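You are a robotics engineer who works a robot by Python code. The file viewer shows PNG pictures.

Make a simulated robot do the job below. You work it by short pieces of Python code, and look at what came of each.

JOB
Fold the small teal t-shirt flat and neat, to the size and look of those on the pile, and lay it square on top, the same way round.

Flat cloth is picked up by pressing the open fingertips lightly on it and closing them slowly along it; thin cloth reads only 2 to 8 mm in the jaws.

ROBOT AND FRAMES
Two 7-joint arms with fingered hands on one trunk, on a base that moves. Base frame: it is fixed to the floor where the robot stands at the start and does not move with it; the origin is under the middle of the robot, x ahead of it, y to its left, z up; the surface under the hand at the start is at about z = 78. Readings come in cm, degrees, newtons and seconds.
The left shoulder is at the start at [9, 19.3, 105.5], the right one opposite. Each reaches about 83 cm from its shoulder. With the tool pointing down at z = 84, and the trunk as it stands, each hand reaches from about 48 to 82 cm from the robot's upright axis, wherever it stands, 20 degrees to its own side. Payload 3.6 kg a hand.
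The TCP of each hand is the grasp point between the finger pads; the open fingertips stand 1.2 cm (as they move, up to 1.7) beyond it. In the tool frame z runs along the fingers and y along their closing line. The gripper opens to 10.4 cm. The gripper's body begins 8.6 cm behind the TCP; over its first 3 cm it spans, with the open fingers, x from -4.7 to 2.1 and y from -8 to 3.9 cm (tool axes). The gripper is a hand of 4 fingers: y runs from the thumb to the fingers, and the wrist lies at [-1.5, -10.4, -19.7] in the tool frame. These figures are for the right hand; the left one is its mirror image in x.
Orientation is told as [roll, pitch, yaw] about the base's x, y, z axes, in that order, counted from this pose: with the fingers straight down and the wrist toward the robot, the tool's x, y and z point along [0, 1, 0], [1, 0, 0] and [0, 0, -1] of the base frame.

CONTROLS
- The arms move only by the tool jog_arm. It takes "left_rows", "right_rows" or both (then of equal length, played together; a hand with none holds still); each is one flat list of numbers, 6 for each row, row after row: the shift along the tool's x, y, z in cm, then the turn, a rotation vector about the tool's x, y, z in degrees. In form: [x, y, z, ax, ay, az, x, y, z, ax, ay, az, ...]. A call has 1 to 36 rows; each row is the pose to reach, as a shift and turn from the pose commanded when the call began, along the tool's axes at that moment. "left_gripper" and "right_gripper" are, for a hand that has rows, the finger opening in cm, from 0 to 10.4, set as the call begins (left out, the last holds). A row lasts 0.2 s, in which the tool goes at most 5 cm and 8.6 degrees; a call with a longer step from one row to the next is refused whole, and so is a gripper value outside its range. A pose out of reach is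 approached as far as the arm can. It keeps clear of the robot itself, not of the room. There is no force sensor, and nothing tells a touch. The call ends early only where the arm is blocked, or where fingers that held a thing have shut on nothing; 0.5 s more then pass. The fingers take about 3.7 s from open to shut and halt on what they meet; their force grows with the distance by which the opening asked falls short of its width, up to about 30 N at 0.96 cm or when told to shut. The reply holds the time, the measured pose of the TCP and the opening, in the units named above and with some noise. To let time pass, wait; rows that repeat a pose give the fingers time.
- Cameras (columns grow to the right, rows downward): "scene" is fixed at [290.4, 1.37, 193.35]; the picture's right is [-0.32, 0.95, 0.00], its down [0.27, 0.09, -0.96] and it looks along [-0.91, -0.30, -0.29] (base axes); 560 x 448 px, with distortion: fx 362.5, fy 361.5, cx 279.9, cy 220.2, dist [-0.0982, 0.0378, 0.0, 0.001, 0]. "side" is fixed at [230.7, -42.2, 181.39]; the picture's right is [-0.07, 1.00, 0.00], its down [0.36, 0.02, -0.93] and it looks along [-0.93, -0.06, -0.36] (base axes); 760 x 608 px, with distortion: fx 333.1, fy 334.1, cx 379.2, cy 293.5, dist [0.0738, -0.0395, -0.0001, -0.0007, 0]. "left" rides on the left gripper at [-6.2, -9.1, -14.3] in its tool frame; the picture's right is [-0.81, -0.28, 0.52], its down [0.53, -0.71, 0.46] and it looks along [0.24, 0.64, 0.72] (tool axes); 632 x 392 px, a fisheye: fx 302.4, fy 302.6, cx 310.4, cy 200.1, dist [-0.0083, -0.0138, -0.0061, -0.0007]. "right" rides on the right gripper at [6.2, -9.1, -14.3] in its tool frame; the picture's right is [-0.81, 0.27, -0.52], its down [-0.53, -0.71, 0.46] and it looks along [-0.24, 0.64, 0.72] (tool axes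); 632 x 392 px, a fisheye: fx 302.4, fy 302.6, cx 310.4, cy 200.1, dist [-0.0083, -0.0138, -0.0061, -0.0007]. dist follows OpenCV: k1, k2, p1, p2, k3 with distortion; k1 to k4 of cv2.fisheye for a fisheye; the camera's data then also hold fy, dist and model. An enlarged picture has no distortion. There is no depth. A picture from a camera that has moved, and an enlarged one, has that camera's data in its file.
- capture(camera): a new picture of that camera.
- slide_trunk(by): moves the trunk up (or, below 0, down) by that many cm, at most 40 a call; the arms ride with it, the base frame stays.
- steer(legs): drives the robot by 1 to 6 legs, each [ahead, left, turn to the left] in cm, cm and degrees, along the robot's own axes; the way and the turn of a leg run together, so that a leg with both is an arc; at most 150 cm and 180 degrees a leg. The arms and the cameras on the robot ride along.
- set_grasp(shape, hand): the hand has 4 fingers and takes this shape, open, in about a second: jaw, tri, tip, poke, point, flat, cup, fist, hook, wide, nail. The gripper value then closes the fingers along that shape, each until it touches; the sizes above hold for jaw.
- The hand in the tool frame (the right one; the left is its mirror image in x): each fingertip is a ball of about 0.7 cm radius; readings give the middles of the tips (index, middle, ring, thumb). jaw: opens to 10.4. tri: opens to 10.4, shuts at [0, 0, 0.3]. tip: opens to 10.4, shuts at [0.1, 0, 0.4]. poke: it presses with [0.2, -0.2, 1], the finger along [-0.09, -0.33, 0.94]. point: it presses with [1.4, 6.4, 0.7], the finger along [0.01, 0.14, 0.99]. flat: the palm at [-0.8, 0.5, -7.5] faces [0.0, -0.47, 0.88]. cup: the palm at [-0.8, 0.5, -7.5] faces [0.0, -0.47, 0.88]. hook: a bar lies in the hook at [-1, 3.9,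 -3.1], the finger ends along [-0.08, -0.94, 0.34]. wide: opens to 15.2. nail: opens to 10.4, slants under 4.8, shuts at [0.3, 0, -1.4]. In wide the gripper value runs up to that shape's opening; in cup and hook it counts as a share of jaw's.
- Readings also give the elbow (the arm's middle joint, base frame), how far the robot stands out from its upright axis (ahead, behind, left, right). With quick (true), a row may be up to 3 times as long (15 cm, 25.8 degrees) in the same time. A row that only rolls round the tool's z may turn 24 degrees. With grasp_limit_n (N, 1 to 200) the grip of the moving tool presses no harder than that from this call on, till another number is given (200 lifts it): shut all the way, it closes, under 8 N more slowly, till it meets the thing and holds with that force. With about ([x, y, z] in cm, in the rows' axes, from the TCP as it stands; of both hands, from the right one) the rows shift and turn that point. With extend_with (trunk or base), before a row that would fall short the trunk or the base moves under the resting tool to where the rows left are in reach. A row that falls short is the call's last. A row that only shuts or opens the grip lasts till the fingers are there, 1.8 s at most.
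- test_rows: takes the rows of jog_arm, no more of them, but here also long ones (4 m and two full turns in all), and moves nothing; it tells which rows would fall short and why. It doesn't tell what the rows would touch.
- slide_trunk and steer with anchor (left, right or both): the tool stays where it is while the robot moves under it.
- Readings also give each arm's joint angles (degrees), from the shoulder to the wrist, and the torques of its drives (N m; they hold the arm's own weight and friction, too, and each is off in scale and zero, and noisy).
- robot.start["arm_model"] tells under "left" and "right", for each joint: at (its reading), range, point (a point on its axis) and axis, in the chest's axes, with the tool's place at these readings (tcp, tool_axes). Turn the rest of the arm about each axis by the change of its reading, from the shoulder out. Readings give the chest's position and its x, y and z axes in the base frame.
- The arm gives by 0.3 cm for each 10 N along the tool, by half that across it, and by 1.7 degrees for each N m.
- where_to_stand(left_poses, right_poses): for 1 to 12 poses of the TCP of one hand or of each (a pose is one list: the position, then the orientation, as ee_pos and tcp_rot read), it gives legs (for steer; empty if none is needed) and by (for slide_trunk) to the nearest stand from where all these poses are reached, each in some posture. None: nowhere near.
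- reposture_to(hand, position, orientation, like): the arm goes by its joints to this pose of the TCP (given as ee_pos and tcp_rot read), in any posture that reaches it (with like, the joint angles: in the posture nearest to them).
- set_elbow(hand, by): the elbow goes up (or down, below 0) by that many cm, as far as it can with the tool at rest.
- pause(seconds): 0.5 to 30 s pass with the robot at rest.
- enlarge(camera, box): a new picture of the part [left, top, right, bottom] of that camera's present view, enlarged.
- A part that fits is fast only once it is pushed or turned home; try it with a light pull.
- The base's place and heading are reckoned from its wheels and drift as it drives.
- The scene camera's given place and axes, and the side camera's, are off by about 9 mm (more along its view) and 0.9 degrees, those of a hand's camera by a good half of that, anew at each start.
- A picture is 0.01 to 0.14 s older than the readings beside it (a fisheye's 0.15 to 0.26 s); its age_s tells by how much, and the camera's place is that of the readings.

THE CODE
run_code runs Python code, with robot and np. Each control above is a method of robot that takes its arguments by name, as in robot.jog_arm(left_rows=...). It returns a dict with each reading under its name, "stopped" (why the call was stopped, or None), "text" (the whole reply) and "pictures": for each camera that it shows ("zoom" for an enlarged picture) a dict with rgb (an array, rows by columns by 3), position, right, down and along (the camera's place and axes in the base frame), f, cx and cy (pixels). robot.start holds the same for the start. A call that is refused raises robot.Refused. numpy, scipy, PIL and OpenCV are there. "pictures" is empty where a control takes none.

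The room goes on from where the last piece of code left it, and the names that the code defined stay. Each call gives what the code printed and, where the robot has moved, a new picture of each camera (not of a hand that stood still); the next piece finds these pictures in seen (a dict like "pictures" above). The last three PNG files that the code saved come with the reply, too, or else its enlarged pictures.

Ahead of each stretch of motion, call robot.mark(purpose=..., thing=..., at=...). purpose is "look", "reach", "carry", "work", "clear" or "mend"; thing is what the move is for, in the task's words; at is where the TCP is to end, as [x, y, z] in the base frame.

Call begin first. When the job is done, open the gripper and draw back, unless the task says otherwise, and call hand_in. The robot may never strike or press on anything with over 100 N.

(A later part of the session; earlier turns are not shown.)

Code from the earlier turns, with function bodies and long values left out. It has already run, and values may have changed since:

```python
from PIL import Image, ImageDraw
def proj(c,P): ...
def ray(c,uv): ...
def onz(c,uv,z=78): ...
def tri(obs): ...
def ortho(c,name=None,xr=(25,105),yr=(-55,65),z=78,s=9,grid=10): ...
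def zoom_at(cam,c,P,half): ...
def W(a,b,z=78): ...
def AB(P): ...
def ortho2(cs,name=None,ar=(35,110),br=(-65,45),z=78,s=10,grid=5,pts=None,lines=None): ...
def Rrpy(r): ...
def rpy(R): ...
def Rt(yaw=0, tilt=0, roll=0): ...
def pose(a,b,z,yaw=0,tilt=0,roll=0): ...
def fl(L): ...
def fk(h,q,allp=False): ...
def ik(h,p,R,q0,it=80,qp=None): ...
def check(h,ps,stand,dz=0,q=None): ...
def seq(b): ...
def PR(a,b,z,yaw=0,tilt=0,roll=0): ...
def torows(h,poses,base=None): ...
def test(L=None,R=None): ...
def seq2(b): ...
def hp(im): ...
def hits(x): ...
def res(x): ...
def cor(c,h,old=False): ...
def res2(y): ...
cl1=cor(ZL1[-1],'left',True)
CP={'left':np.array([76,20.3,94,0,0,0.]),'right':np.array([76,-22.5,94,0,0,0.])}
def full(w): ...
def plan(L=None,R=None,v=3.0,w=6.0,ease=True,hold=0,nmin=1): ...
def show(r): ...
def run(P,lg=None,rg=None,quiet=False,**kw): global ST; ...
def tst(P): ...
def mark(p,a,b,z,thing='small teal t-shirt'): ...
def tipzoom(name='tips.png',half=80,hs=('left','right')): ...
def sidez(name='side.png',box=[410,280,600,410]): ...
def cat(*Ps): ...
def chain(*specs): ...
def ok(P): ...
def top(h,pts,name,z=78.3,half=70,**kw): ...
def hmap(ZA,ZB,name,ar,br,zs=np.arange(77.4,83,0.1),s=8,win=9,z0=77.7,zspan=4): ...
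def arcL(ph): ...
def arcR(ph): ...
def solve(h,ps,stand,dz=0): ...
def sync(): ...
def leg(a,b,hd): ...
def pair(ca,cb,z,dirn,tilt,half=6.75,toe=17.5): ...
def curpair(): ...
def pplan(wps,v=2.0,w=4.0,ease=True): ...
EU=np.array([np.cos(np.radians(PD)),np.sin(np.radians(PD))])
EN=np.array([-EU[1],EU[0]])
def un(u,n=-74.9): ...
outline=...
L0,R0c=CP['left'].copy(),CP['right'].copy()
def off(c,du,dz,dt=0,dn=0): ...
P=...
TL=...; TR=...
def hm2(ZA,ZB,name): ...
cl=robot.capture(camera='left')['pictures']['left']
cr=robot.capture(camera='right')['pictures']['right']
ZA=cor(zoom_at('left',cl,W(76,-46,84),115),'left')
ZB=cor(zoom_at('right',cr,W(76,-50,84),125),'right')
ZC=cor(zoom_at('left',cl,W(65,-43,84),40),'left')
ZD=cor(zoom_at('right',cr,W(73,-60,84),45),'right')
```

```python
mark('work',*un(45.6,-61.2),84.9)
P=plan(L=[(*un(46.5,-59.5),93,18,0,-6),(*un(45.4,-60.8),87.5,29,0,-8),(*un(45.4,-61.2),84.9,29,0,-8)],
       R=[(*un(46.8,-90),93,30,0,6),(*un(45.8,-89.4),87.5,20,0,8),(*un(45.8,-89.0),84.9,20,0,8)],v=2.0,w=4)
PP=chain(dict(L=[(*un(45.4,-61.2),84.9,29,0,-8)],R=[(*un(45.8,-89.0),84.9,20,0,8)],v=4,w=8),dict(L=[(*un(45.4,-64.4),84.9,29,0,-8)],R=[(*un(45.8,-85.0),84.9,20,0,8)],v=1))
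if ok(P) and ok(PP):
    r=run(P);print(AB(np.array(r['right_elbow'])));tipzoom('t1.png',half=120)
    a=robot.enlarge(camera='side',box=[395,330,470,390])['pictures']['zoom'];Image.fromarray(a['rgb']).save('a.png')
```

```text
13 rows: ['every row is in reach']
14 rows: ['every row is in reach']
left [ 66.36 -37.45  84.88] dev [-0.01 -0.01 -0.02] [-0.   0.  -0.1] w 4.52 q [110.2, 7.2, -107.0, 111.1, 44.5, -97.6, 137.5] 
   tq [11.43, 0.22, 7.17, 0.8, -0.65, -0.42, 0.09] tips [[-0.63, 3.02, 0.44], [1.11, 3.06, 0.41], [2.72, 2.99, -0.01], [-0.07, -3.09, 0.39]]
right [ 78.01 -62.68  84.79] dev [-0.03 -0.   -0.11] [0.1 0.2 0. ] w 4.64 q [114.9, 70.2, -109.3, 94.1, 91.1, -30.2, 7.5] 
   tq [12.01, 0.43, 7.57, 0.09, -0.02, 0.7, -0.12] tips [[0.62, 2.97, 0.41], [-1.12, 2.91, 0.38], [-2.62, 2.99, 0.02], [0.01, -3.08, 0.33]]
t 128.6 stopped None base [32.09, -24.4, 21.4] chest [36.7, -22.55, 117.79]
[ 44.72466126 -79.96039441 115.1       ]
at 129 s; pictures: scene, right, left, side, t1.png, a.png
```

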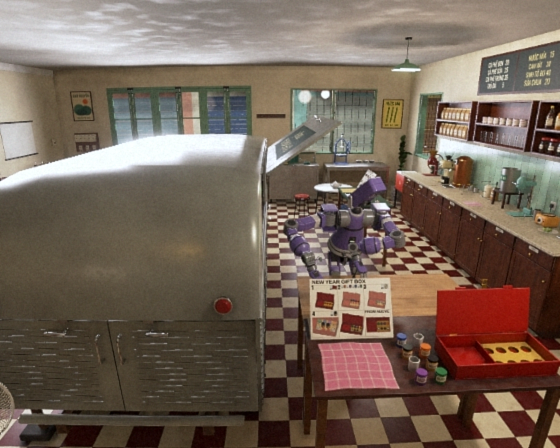

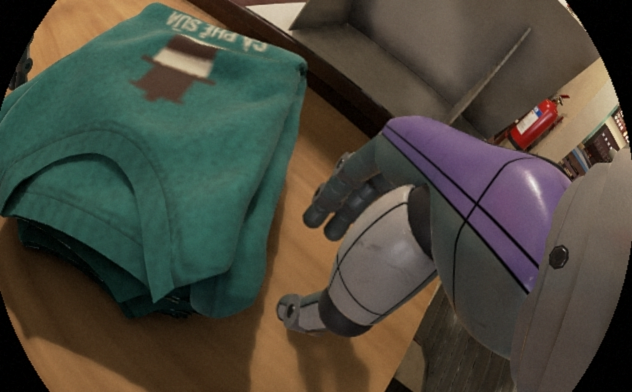

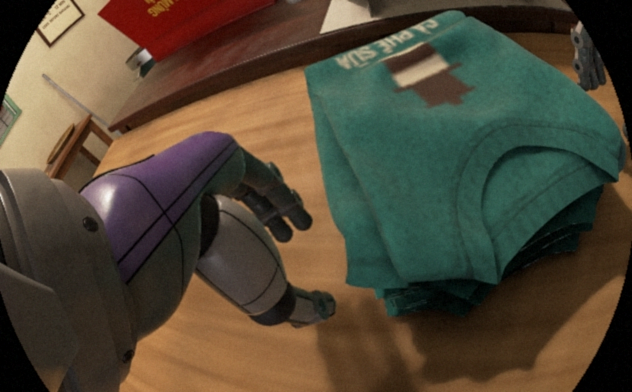

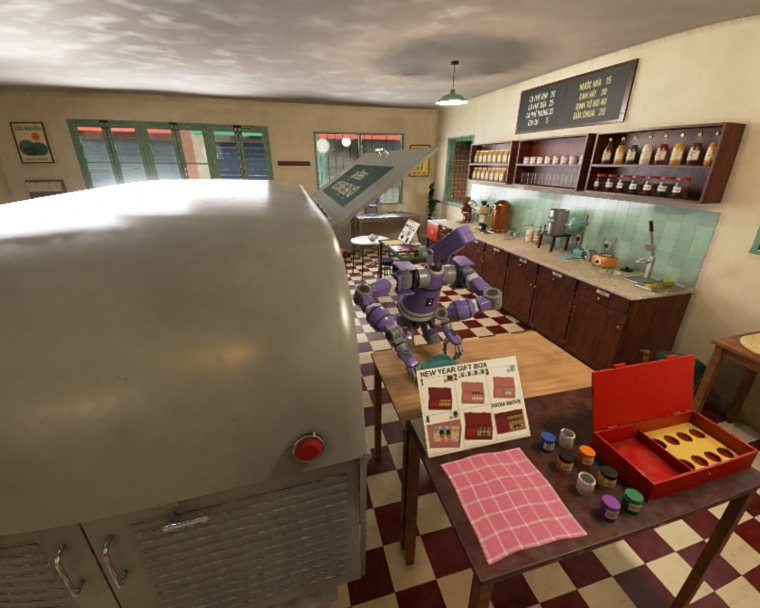

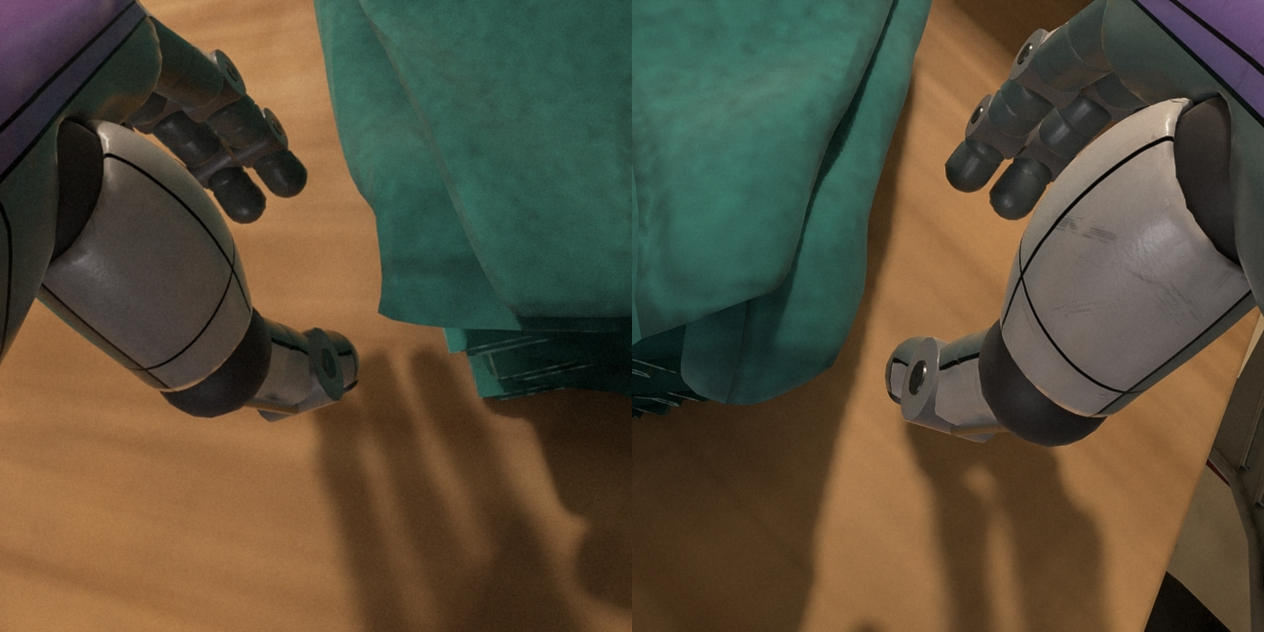

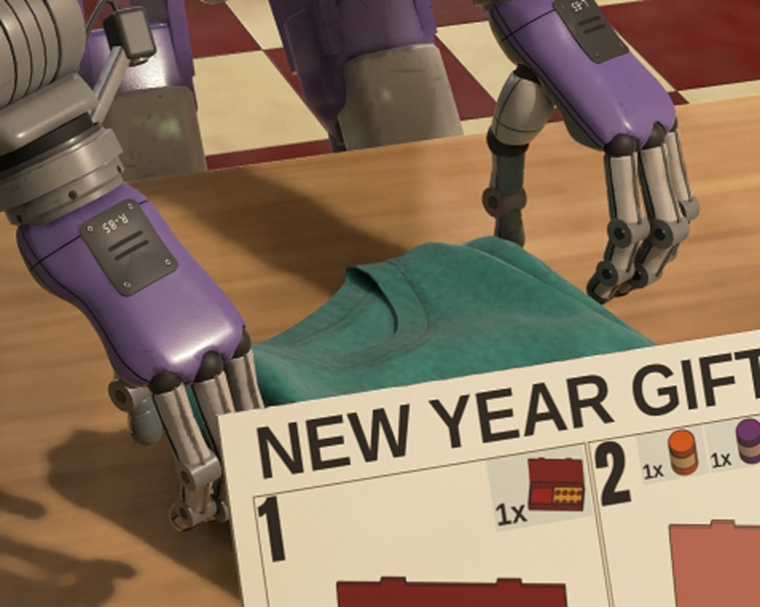

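```python
mark('work',*un(46.4,-64.4),84.9)
P=plan(L=[(*un(46.4,-62.2),84.9,29,0,-8),(*un(46.4,-64.4),84.9,29,0,-8)],R=[(*un(45.9,-87.6),85.0,20,0,8),(*un(45.9,-85.0),85.0,20,0,8)],v=0.6,ease=False)
if ok(P):
    r=run(P);tipzoom('t1.png',half=120)
    a=robot.enlarge(camera='side',box=[395,330,470,390])['pictures']['zoom'];Image.fromarray(a['rgb']).save('a.png')
```

```text
7 rows: ['every row is in reach']
left [ 68.54 -39.65  84.93] dev [-0.05  0.31  0.03] [-0.1  0.2 -0.2] w 4.56 q [109.6, 3.4, -105.6, 103.1, 45.1, -95.7, 133.6] 
   tq [11.01, -1.8, 7.82, 0.4, -1.38, 1.44, 0.28] tips [[-0.55, 2.96, 0.36], [1.11, 3.06, 0.41], [2.72, 2.99, -0.01], [0.42, -3.01, 0.35]]
right [ 76.54 -59.08  85.14] dev [ 0.03 -0.1   0.14] [-0.1 -0.2  0.1] w 4.64 q [116.8, 69.7, -111.8, 101.7, 77.5, -30.2, 23.8] 
   tq [10.44, -0.99, 6.79, 3.09, 0.55, 0.54, 0.03] tips [[0.55, 3.02, 0.38], [-1.12, 2.91, 0.38], [-2.62, 2.99, 0.02], [-0.32, -2.94, 0.27]]
t 130.5 stopped None base [32.08, -24.39, 21.4] chest [36.61, -22.54, 117.91]
at 132 s; pictures: scene, right, left, side, t1.png, a.png
```

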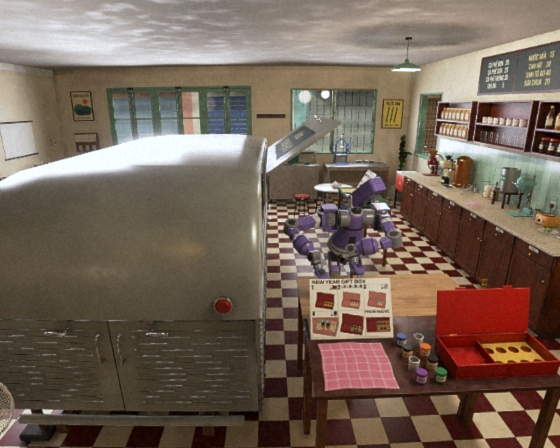

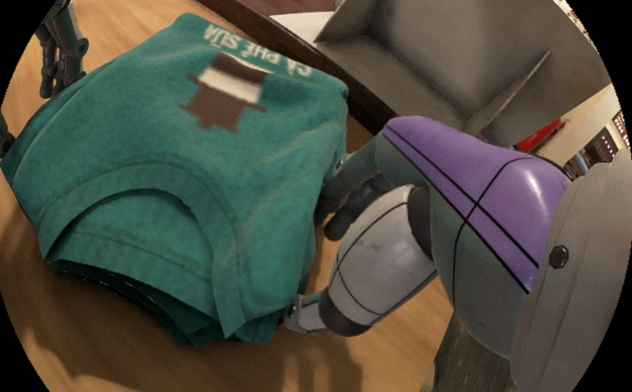

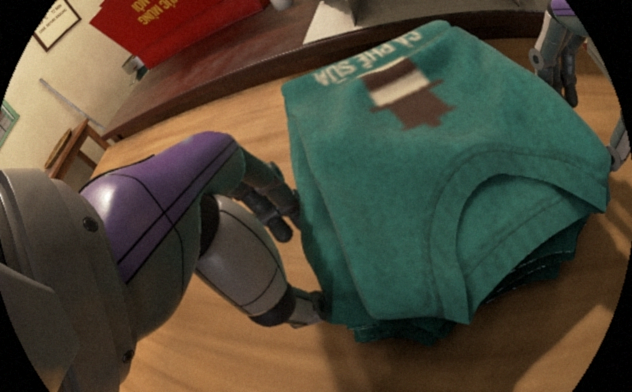

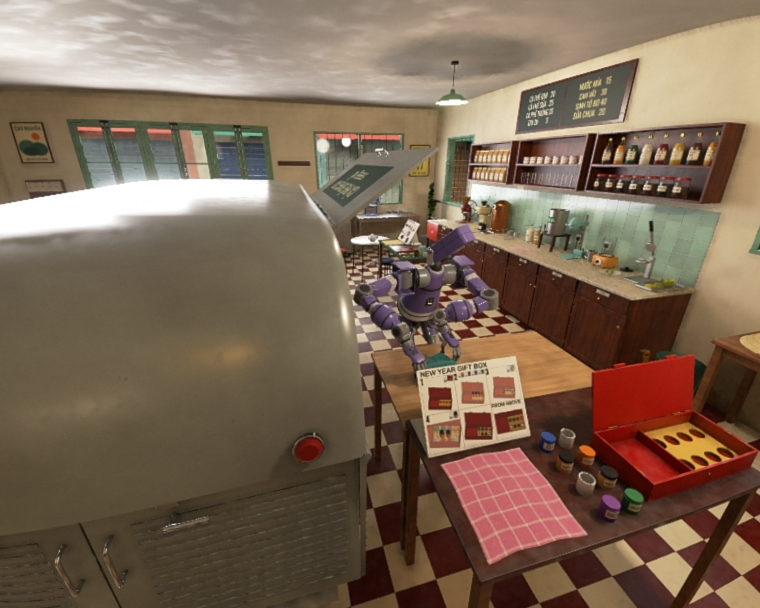

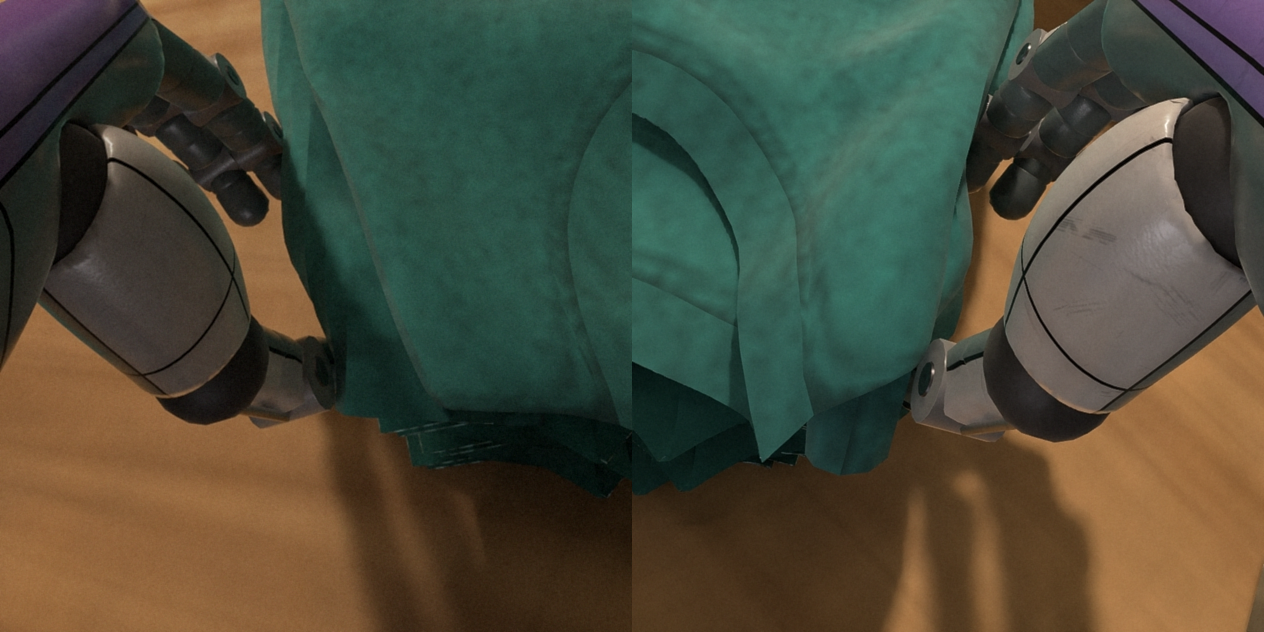

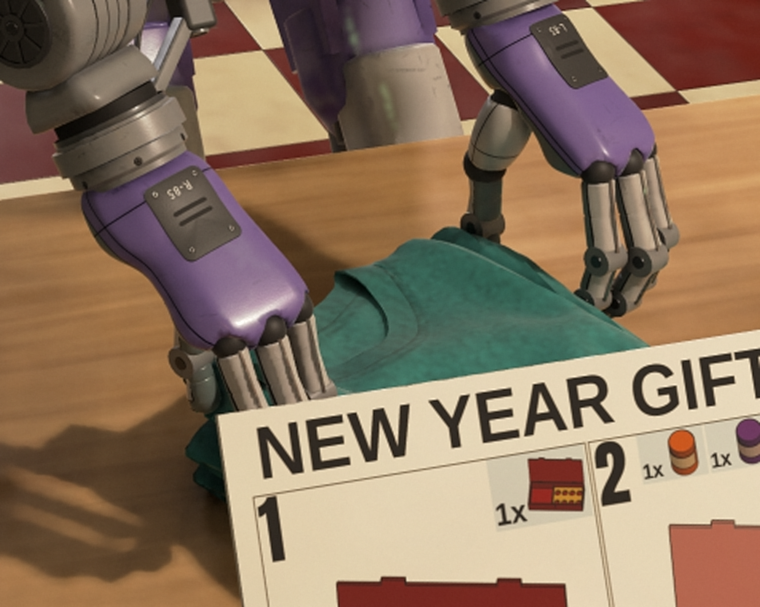

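```python
mark('clear',72,-31,102)
P=plan(L=[(*un(46.4,-62.5),84.9,29,0,-8),(*un(46.6,-60.3),86,28,0,-8),(*un(48,-58.5),93,15,-2,-5),(72,-31,102,-5,-5,0)],
       R=[(*un(45.9,-87.2),85.0,20,0,8),(*un(46,-89.6),86,21,0,8),(*un(47,-90),93,33,-2,5),(80,-61,102,52,-5,0)],v=1.8,w=4)
if ok(P):
    r=run(P,lg=10.4,rg=10.4) if False else run(P)
    a=robot.enlarge(camera='side',box=[405,340,465,390])['pictures']['zoom'];Image.fromarray(a['rgb']).save('a.png')
    TL=top('left',[(70,-45),(70,-56),(85,-48),(82,-38)],'o_l.png',half=60,br=(-70,-25),ar=(55,100),z=85.3,s=18,lines=[outline(0)])
    TR=top('right',[(70,-45),(70,-56),(85,-48),(82,-38)],'o_r.png',half=60,br=(-70,-25),ar=(55,100),z=85.3,s=18,lines=[outline(0)])
```

```text
15 rows: ['every row is in reach']
left [ 72.   -30.98 101.99] dev [-0.    0.02 -0.01] [ 0.  -0.1  0.1] w 4.56 q [130.9, 27.2, -94.4, 111.6, 69.9, -80.0, 79.2] 
   tq [11.92, 0.69, 7.38, -1.15, -0.63, 0.15, 0.12] tips [[-0.48, 3.04, 0.32], [1.11, 3.06, 0.41], [2.72, 2.99, -0.01], [-0.04, -3.0, 0.29]]
right [ 80.   -61.   102.03] dev [-0.    0.    0.03] [-0.1 -0.1  0. ] w 4.6 q [131.2, 62.0, -99.0, 83.1, 111.9, -65.4, -31.6] 
   tq [13.85, -2.66, 7.8, -0.62, 0.22, 0.57, -0.08] tips [[0.62, 2.91, 0.4], [-1.12, 2.91, 0.38], [-2.62, 2.99, 0.02], [-0.2, -3.11, 0.36]]
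t 135.4 stopped None base [32.09, -24.4, 21.4] chest [36.65, -22.57, 118.01]
at 135 s; pictures: scene, right, left, side, a.png, o_l.png, o_r.png
```

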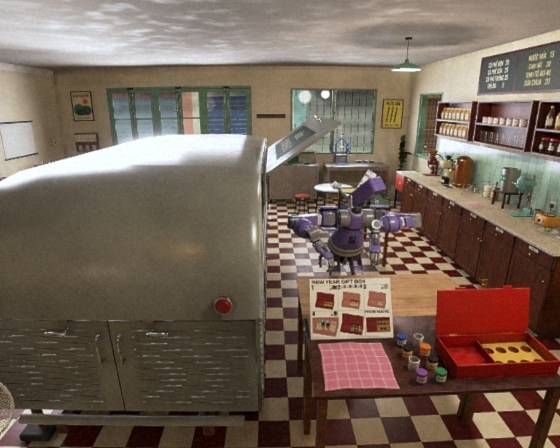

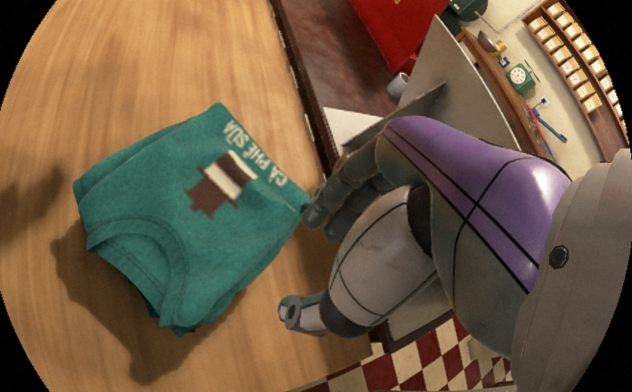

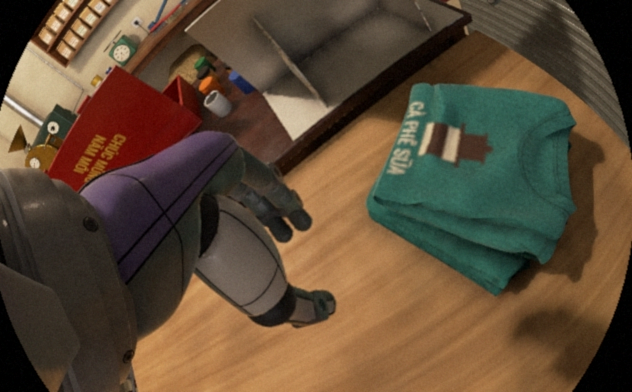

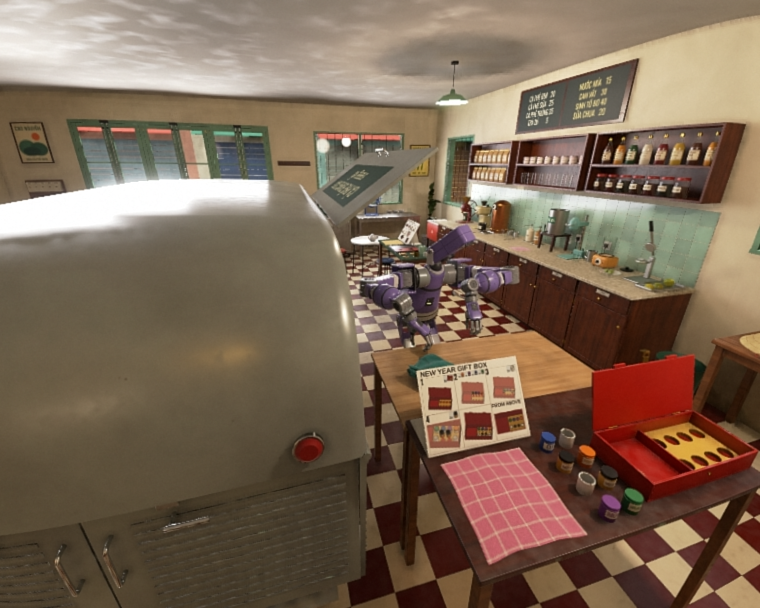

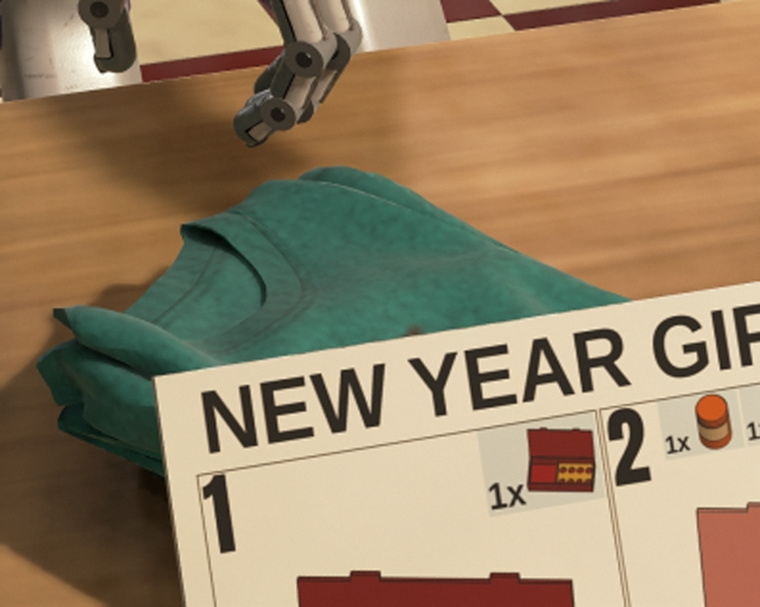

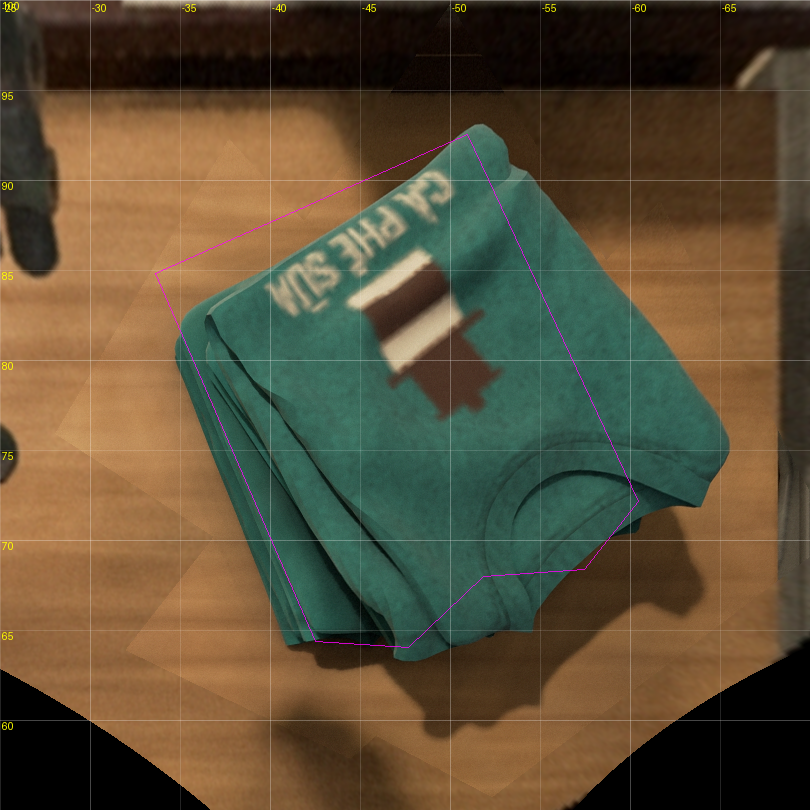

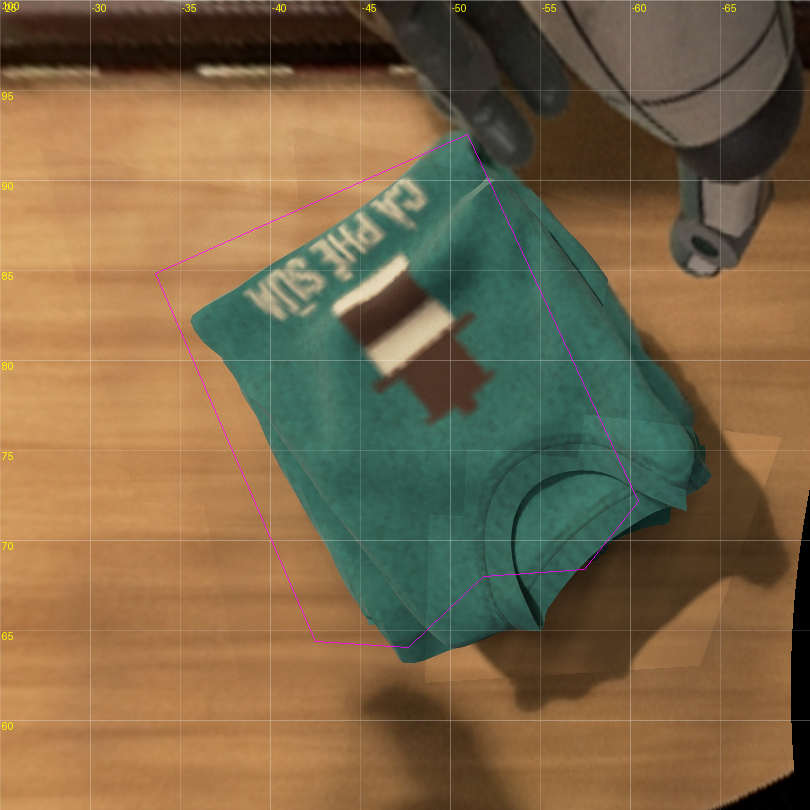

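```python
cl=robot.capture(camera='left')['pictures']['left'];cr=robot.capture(camera='right')['pictures']['right']
ZA=cor(zoom_at('left',cl,W(75,-49,83),115),'left');ZB=cor(zoom_at('right',cr,W(75,-52,83),130),'right')
Image.fromarray(np.hstack([ZA['rgb'],ZB['rgb']])).save('b.png')
ZC=cor(zoom_at('left',cl,W(66,-46,82),55),'left');ZD=cor(zoom_at('right',cr,W(72,-60,82),55),'right')
Image.fromarray(np.hstack([ZC['rgb'],ZD['rgb']])).save('c.png')
ZE=cor(zoom_at('left',cl,W(81,-36,82),50),'left');ZF=cor(zoom_at('right',cr,W(86,-54,82),55),'right')
Image.fromarray(np.hstack([ZE['rgb'],ZF['rgb']])).save('d.png')
print(AB(ZA['position']),AB(ZB['position']))
```

```text
[ 63.41469482 -36.75776072 117.63622564] [ 70.89633229 -63.01528804 116.60649703]
at 135 s; pictures: b.png, c.png, d.png
```

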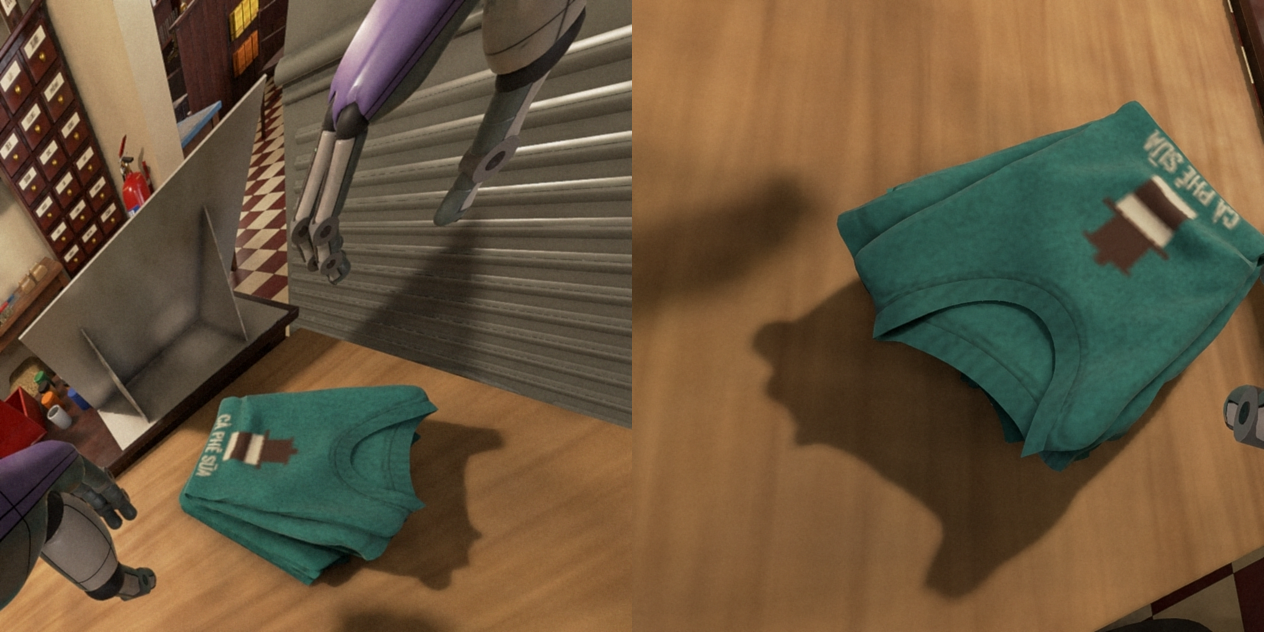

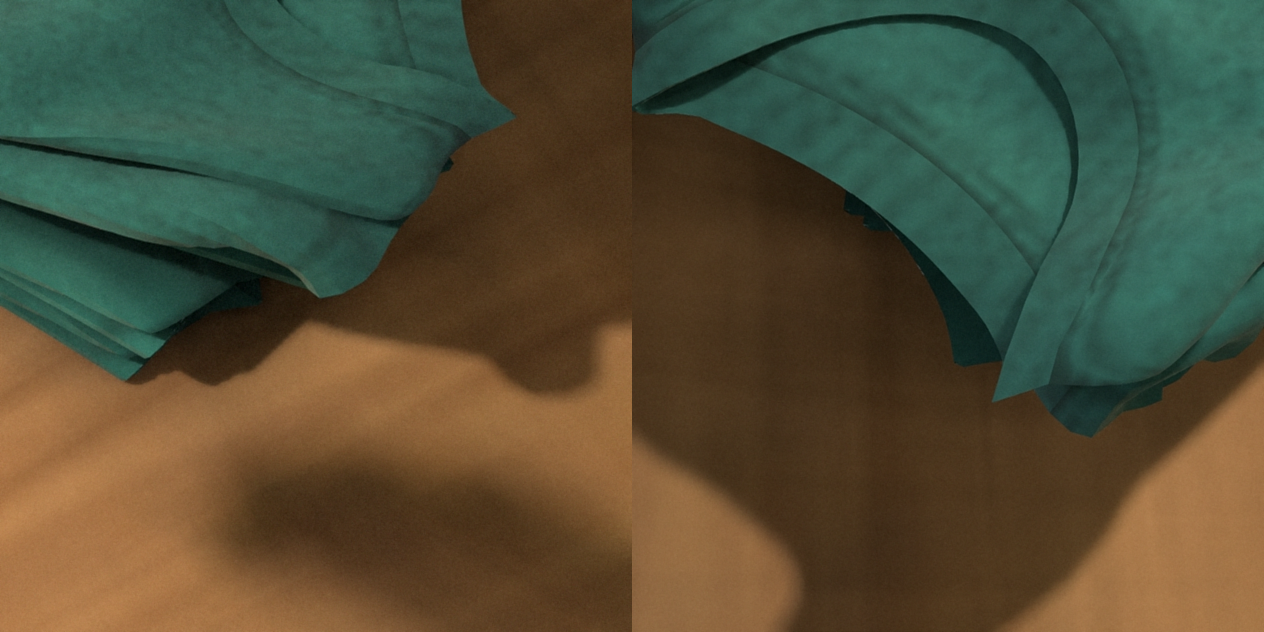

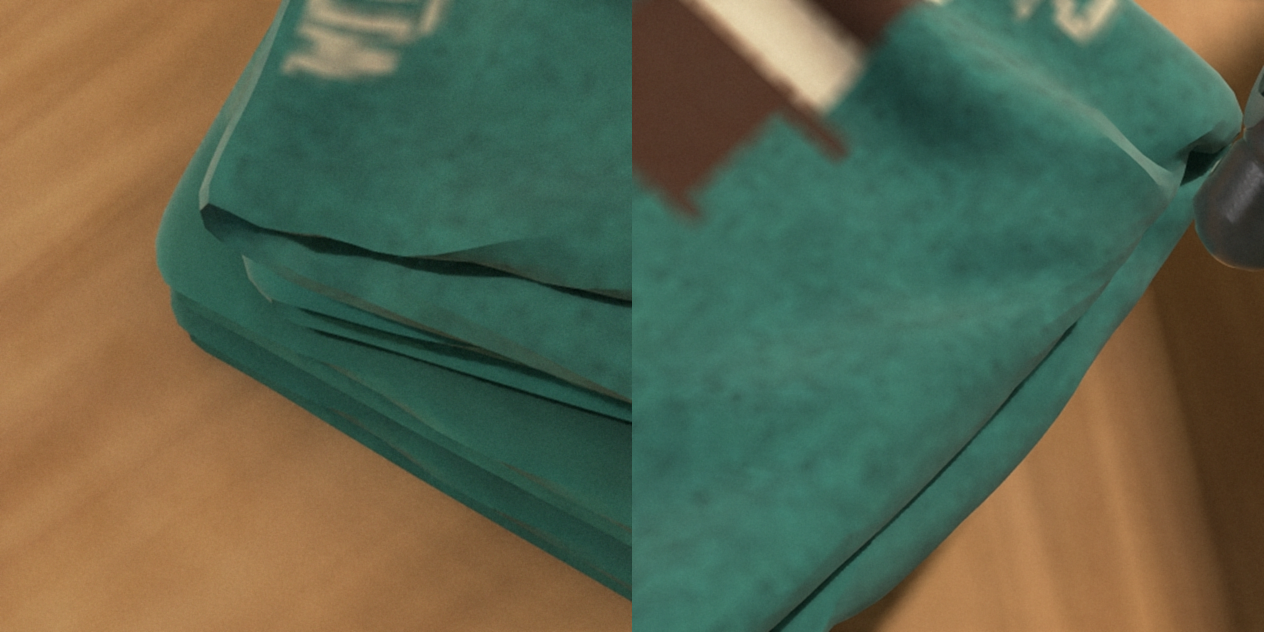

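```python
def tipat(h,u,n,z,yaw,tilt,roll,k=0):
    t=np.array([0.6 if h=='right' else -0.55,2.97,0.4]);a,b=un(u,n)
    p=AB(W(a,b,z)-Rt(yaw,tilt,roll)@t);return (p[0],p[1],p[2],yaw,tilt,roll)
mark('mend',*tipat('right',44.5,-91.8,82.7,30,0,22)[:3],thing='top shirt of the pile')
P=plan(L=[tipat('left',57,-59.5,92,12,0,-16),tipat('left',58.5,-61.5,85,18,0,-22),tipat('left',58.5,-63.2,82.75,18,0,-22)],
       R=[tipat('right',46,-93,94,36,0,15),tipat('right',44.5,-93,86,30,0,22),tipat('right',44.5,-91.8,82.7,30,0,22)],v=2.0,w=4)
PP=chain(dict(L=[tipat('left',58.5,-63.2,82.75,18,0,-22)],R=[tipat('right',44.5,-91.8,82.7,30,0,22)],v=4,w=8),dict(L=[tipat('left',58.5,-64,82.75,18,0,-22)],R=[tipat('right',44.2,-85.5,82.7,30,0,22)],v=1))
if ok(P) and ok(PP):
    r=run(P);print(AB(np.array(r['right_elbow'])));tipzoom('t1.png',half=120)
    a=robot.enlarge(camera='side',box=[390,330,475,390])['pictures']['zoom'];Image.fromarray(a['rgb']).save('a.png')
```

```text
14 rows: ['every row is in reach']
17 rows: ['every row is in reach']
left [ 76.1  -34.27  82.9 ] dev [-0.02 -0.04 -0.01] [0.2 0.2 0.2] w 4.56 q [103.1, 24.1, -102.4, 103.7, 28.2, -67.5, 120.1] 
   tq [11.96, 0.41, 7.75, 1.08, -0.84, -0.04, 0.07] tips [[-0.48, 3.04, 0.32], [1.11, 3.06, 0.41], [2.72, 2.99, -0.01], [-0.04, -3.0, 0.29]]
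right [ 75.72 -67.83  82.75] dev [-0.05  0.03 -0.1 ] [0.1 0.1 0. ] w 4.6 q [101.5, 69.0, -98.9, 70.4, 139.4, -46.9, -45.9] 
   tq [12.33, 4.7, 6.97, 0.35, 0.52, 0.19, -0.11] tips [[0.62, 2.91, 0.4], [-1.12, 2.91, 0.38], [-2.62, 2.99, 0.02], [-0.2, -3.11, 0.36]]
t 138.6 stopped None base [32.09, -24.4, 21.4] chest [36.7, -22.55, 117.85]
[ 44.82084516 -79.67623133 112.5       ]
at 139 s; pictures: scene, right, left, side, t1.png, a.png
```

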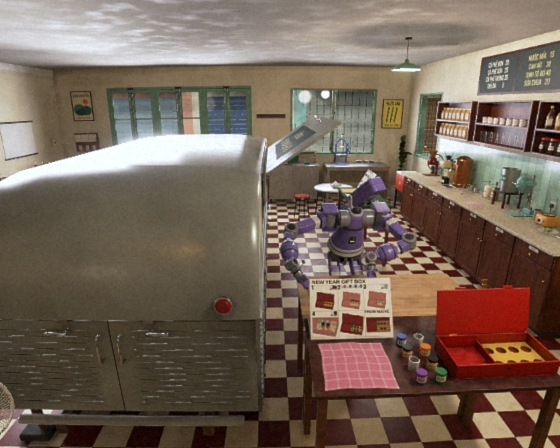

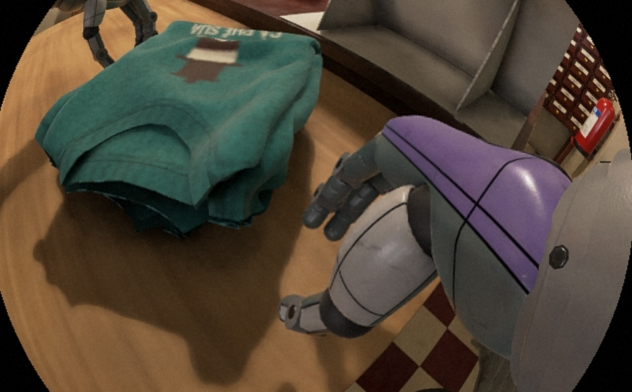

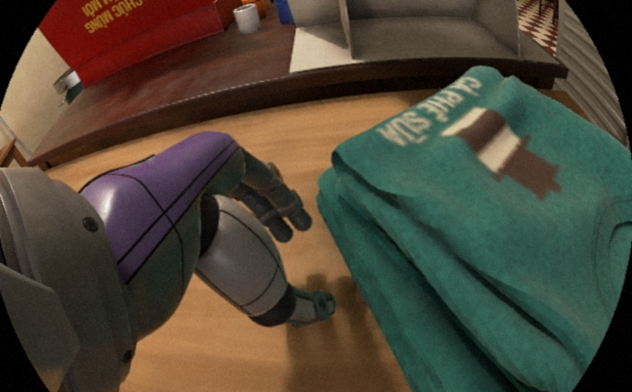

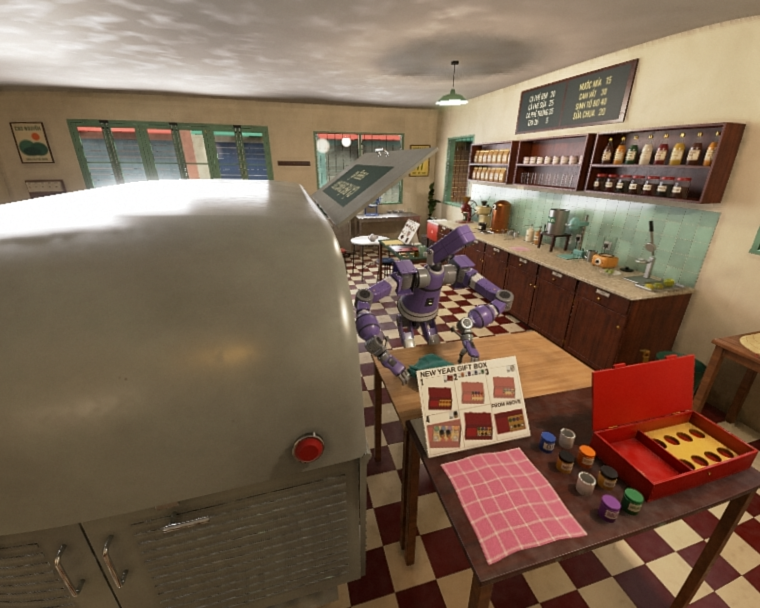

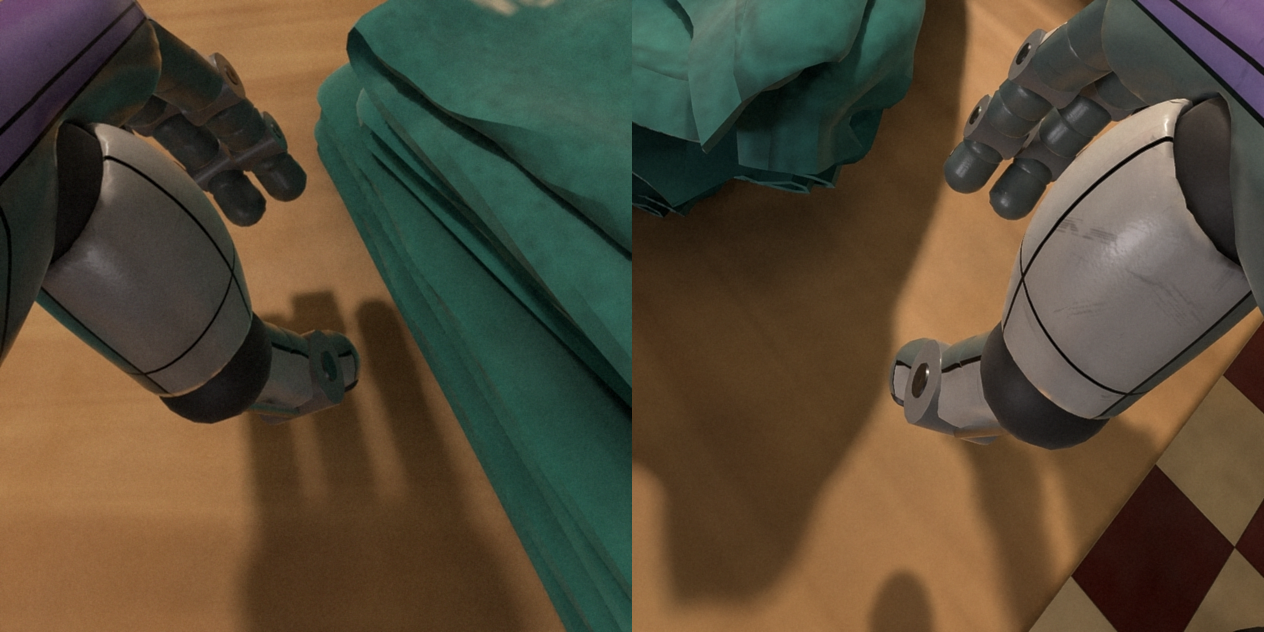

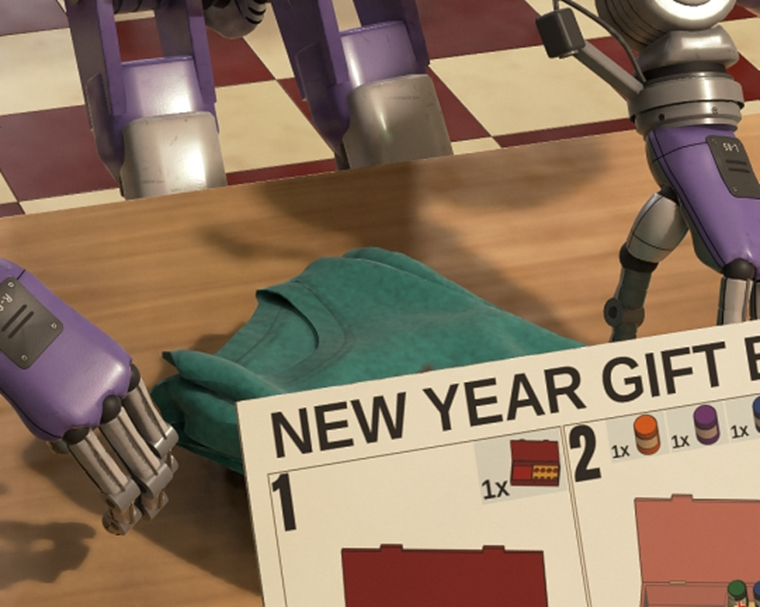

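```python
def UN(P): p=AB(P);return np.round([p[:2]@EU,p[:2]@EN,p[2]],1)
cr=robot.capture(camera='right')['pictures']['right'];cl=robot.capture(camera='left')['pictures']['left']
ZG=cor(zoom_at('right',cr,W(*un(43,-85),83),70),'right');ZH=cor(zoom_at('left',cl,W(*un(58,-67),83),70),'left')
def grid(c,zs,us,ns):
    I=Image.fromarray(c['rgb']);D=ImageDraw.Draw(I)
    for z,col in zs:
        pts=[W(*un(u,n),z) for u,n in zip(us,ns)];D.line([tuple(q) for q in proj(c,np.array(pts))],fill=col)
    return np.array(I)
Image.fromarray(np.hstack([grid(ZH,[(81.7,(255,255,0)),(77.8,(255,0,255))],[63.5,63.5,42],[-80,-65,-65]),grid(ZG,[(81.7,(255,255,0))],[63.5,41.8,41.8],[-84.4,-84.4,-70])])).save('b.png')
Image.fromarray(ZD['rgb']).save('c.png')
```

```text
at 139 s; pictures: b.png, c.png
```

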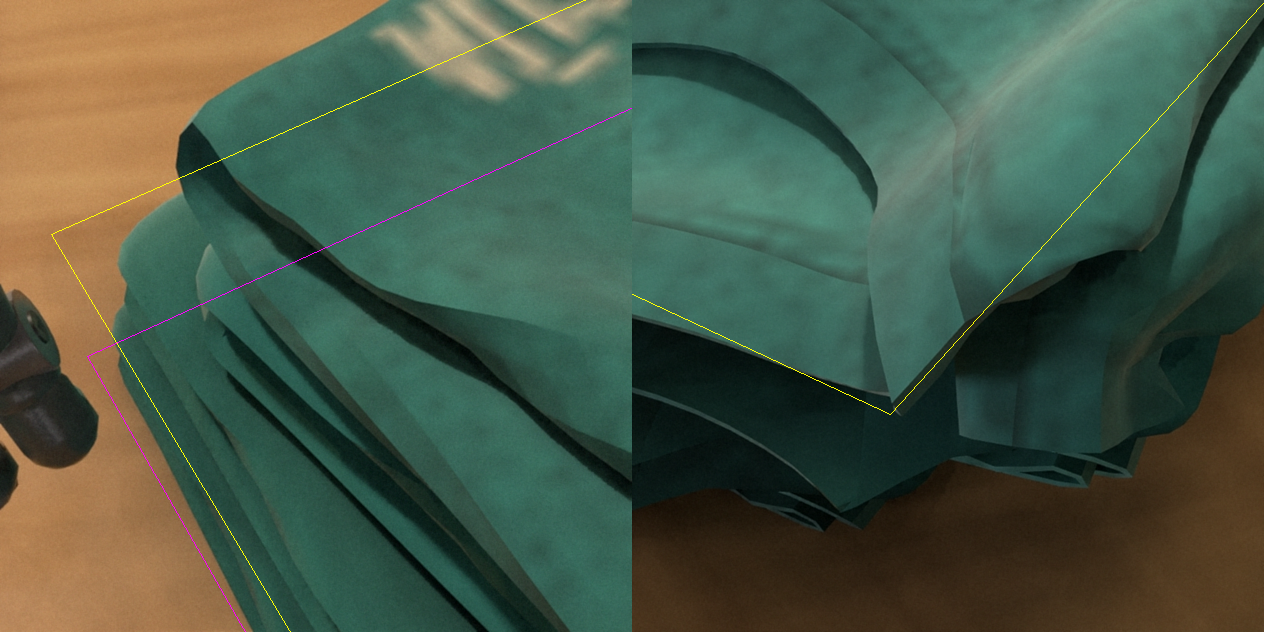

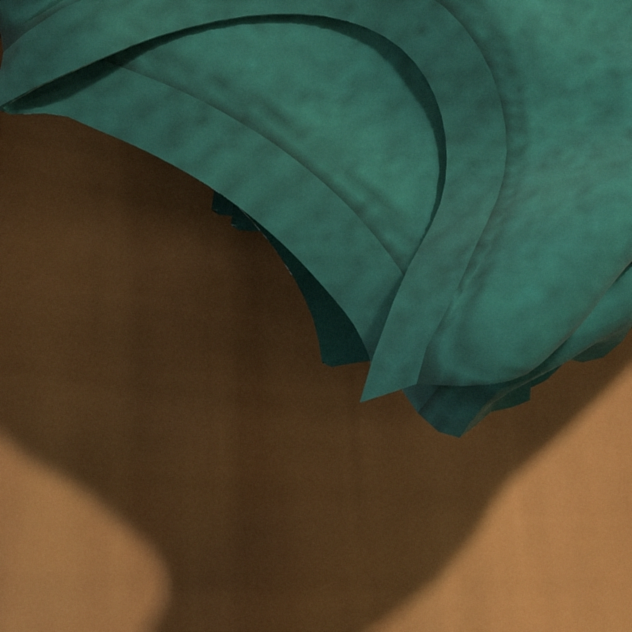

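```python
for n,o in [('rigid corner',[(ZG,(499,476)),(ZD,(529,400))]),('rigid collar tip',[(ZG,(215,513)),(ZD,(322,366))]),('my collar tip',[(ZG,(259,400)),(ZD,(361,401))]),('my hem corner',[(ZG,(472,450)),(ZD,(461,437))]),
            ('bottom near-left',[(ZC,(130,380)),(cl1,(408,386))]),('mid near-left',[(ZC,(146,359)),(cl1,(420,350))])]:
    P_,e=tri(o);print(n,UN(P_),e)
print('old collar tips',UN(W(64.0,-47.9,82.9)),UN(W(68.4,-57.4,82.9)))
for z in(77.8,79,80,81.5): print(z,UN(onz(ZC,(130,380),z)),UN(onz(ZC,(146,359),z)),UN(onz(ZH,(120,365),z)),UN(onz(ZH,(253,630),z)),UN(onz(ZH,(118,255),z)))
```

```text
rigid corner [ 42.6 -89.   82.5] [0.59, 0.59]
rigid collar tip [ 39.5 -85.5  82.8] [0.01, 0.01]
my collar tip [ 39.7 -86.8  86.1] [0.07, 0.07]
my hem corner [ 41.  -88.9  84.9] [0.08, 0.08]
bottom near-left [ 41.7 -64.5  78. ] [0.09, 0.09]
mid near-left [ 41.6 -65.3  80. ] [0.01, 0.01]
old collar tips [ 39.  -69.8  82.9] [ 39.1 -80.3  82.9]
77.8 [ 41.6 -64.5  77.8] [ 41.5 -65.6  77.8] [ 62.9 -65.5  77.8] [ 56.1 -65.1  77.8] [ 65.9 -66.8  77.8]
79 [ 41.7 -64.4  79. ] [ 41.6 -65.4  79. ] [ 62.  -65.3  79. ] [ 55.5 -65.   79. ] [ 64.8 -66.5  79. ]
80 [ 41.7 -64.3  80. ] [ 41.6 -65.3  80. ] [ 61.2 -65.1  80. ] [ 55.1 -64.8  80. ] [ 63.8 -66.3  80. ]
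81.5 [ 41.7 -64.1  81.5] [ 41.6 -65.   81.5] [ 60.  -64.9  81.5] [ 54.4 -64.6  81.5] [ 62.5 -65.9  81.5]
at 139 s; pictures: none, as the robot has not moved
```

```python
mark('mend',*tipat('right',44.3,-85.8,82.7,30,0,22)[:3],thing='top shirt of the pile')
P=plan(L=[tipat('left',58.5,-64.0,82.75,18,0,-22),tipat('left',58.6,-64.1,82.75,18,0,-22)],R=[tipat('right',44.2,-89.5,82.75,30,0,22),tipat('right',44.4,-85.8,82.75,30,0,22)],v=0.6,ease=False)
if ok(P):
    r=run(P);tipzoom('t1.png',half=120)
    TL=top('left',[(85,-42),(78,-45)],'o_l.png',half=90,br=(-70,-25),ar=(55,100),z=85.6,s=16,lines=[outline(0)])
    TR=top('right',[(70,-52),(80,-48)],'o_r.png',half=90,br=(-70,-25),ar=(55,100),z=85.6,s=16,lines=[outline(0)])
```

```text
11 rows: ['every row is in reach']
left [ 76.65 -34.92  82.92] dev [0.07 0.1  0.01] [-0.   0.3 -0. ] w 4.64 q [103.6, 22.5, -102.7, 101.9, 28.9, -67.3, 120.3] 
   tq [12.16, -0.95, 7.79, 2.09, -0.64, 0.87, 0.04] tips [[-0.59, 3.09, 0.37], [1.11, 3.06, 0.41], [2.72, 2.99, -0.01], [-0.04, -3.0, 0.29]]
right [ 73.24 -62.58  82.87] dev [ 0.   -0.16 -0.03] [0.1 0.  0.3] w 4.48 q [106.3, 72.6, -105.3, 86.8, 131.8, -36.5, -34.3] 
   tq [11.37, 0.56, 7.76, 1.94, 0.88, 0.22, -0.1] tips [[0.42, 2.66, 0.39], [-1.12, 2.91, 0.38], [-2.62, 2.99, 0.02], [-0.2, -3.11, 0.36]]
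t 141.3 stopped None base [32.09, -24.4, 21.4] chest [36.7, -22.56, 117.84]
at 141 s; pictures: scene, right, left, side, t1.png, o_l.png, o_r.png
```

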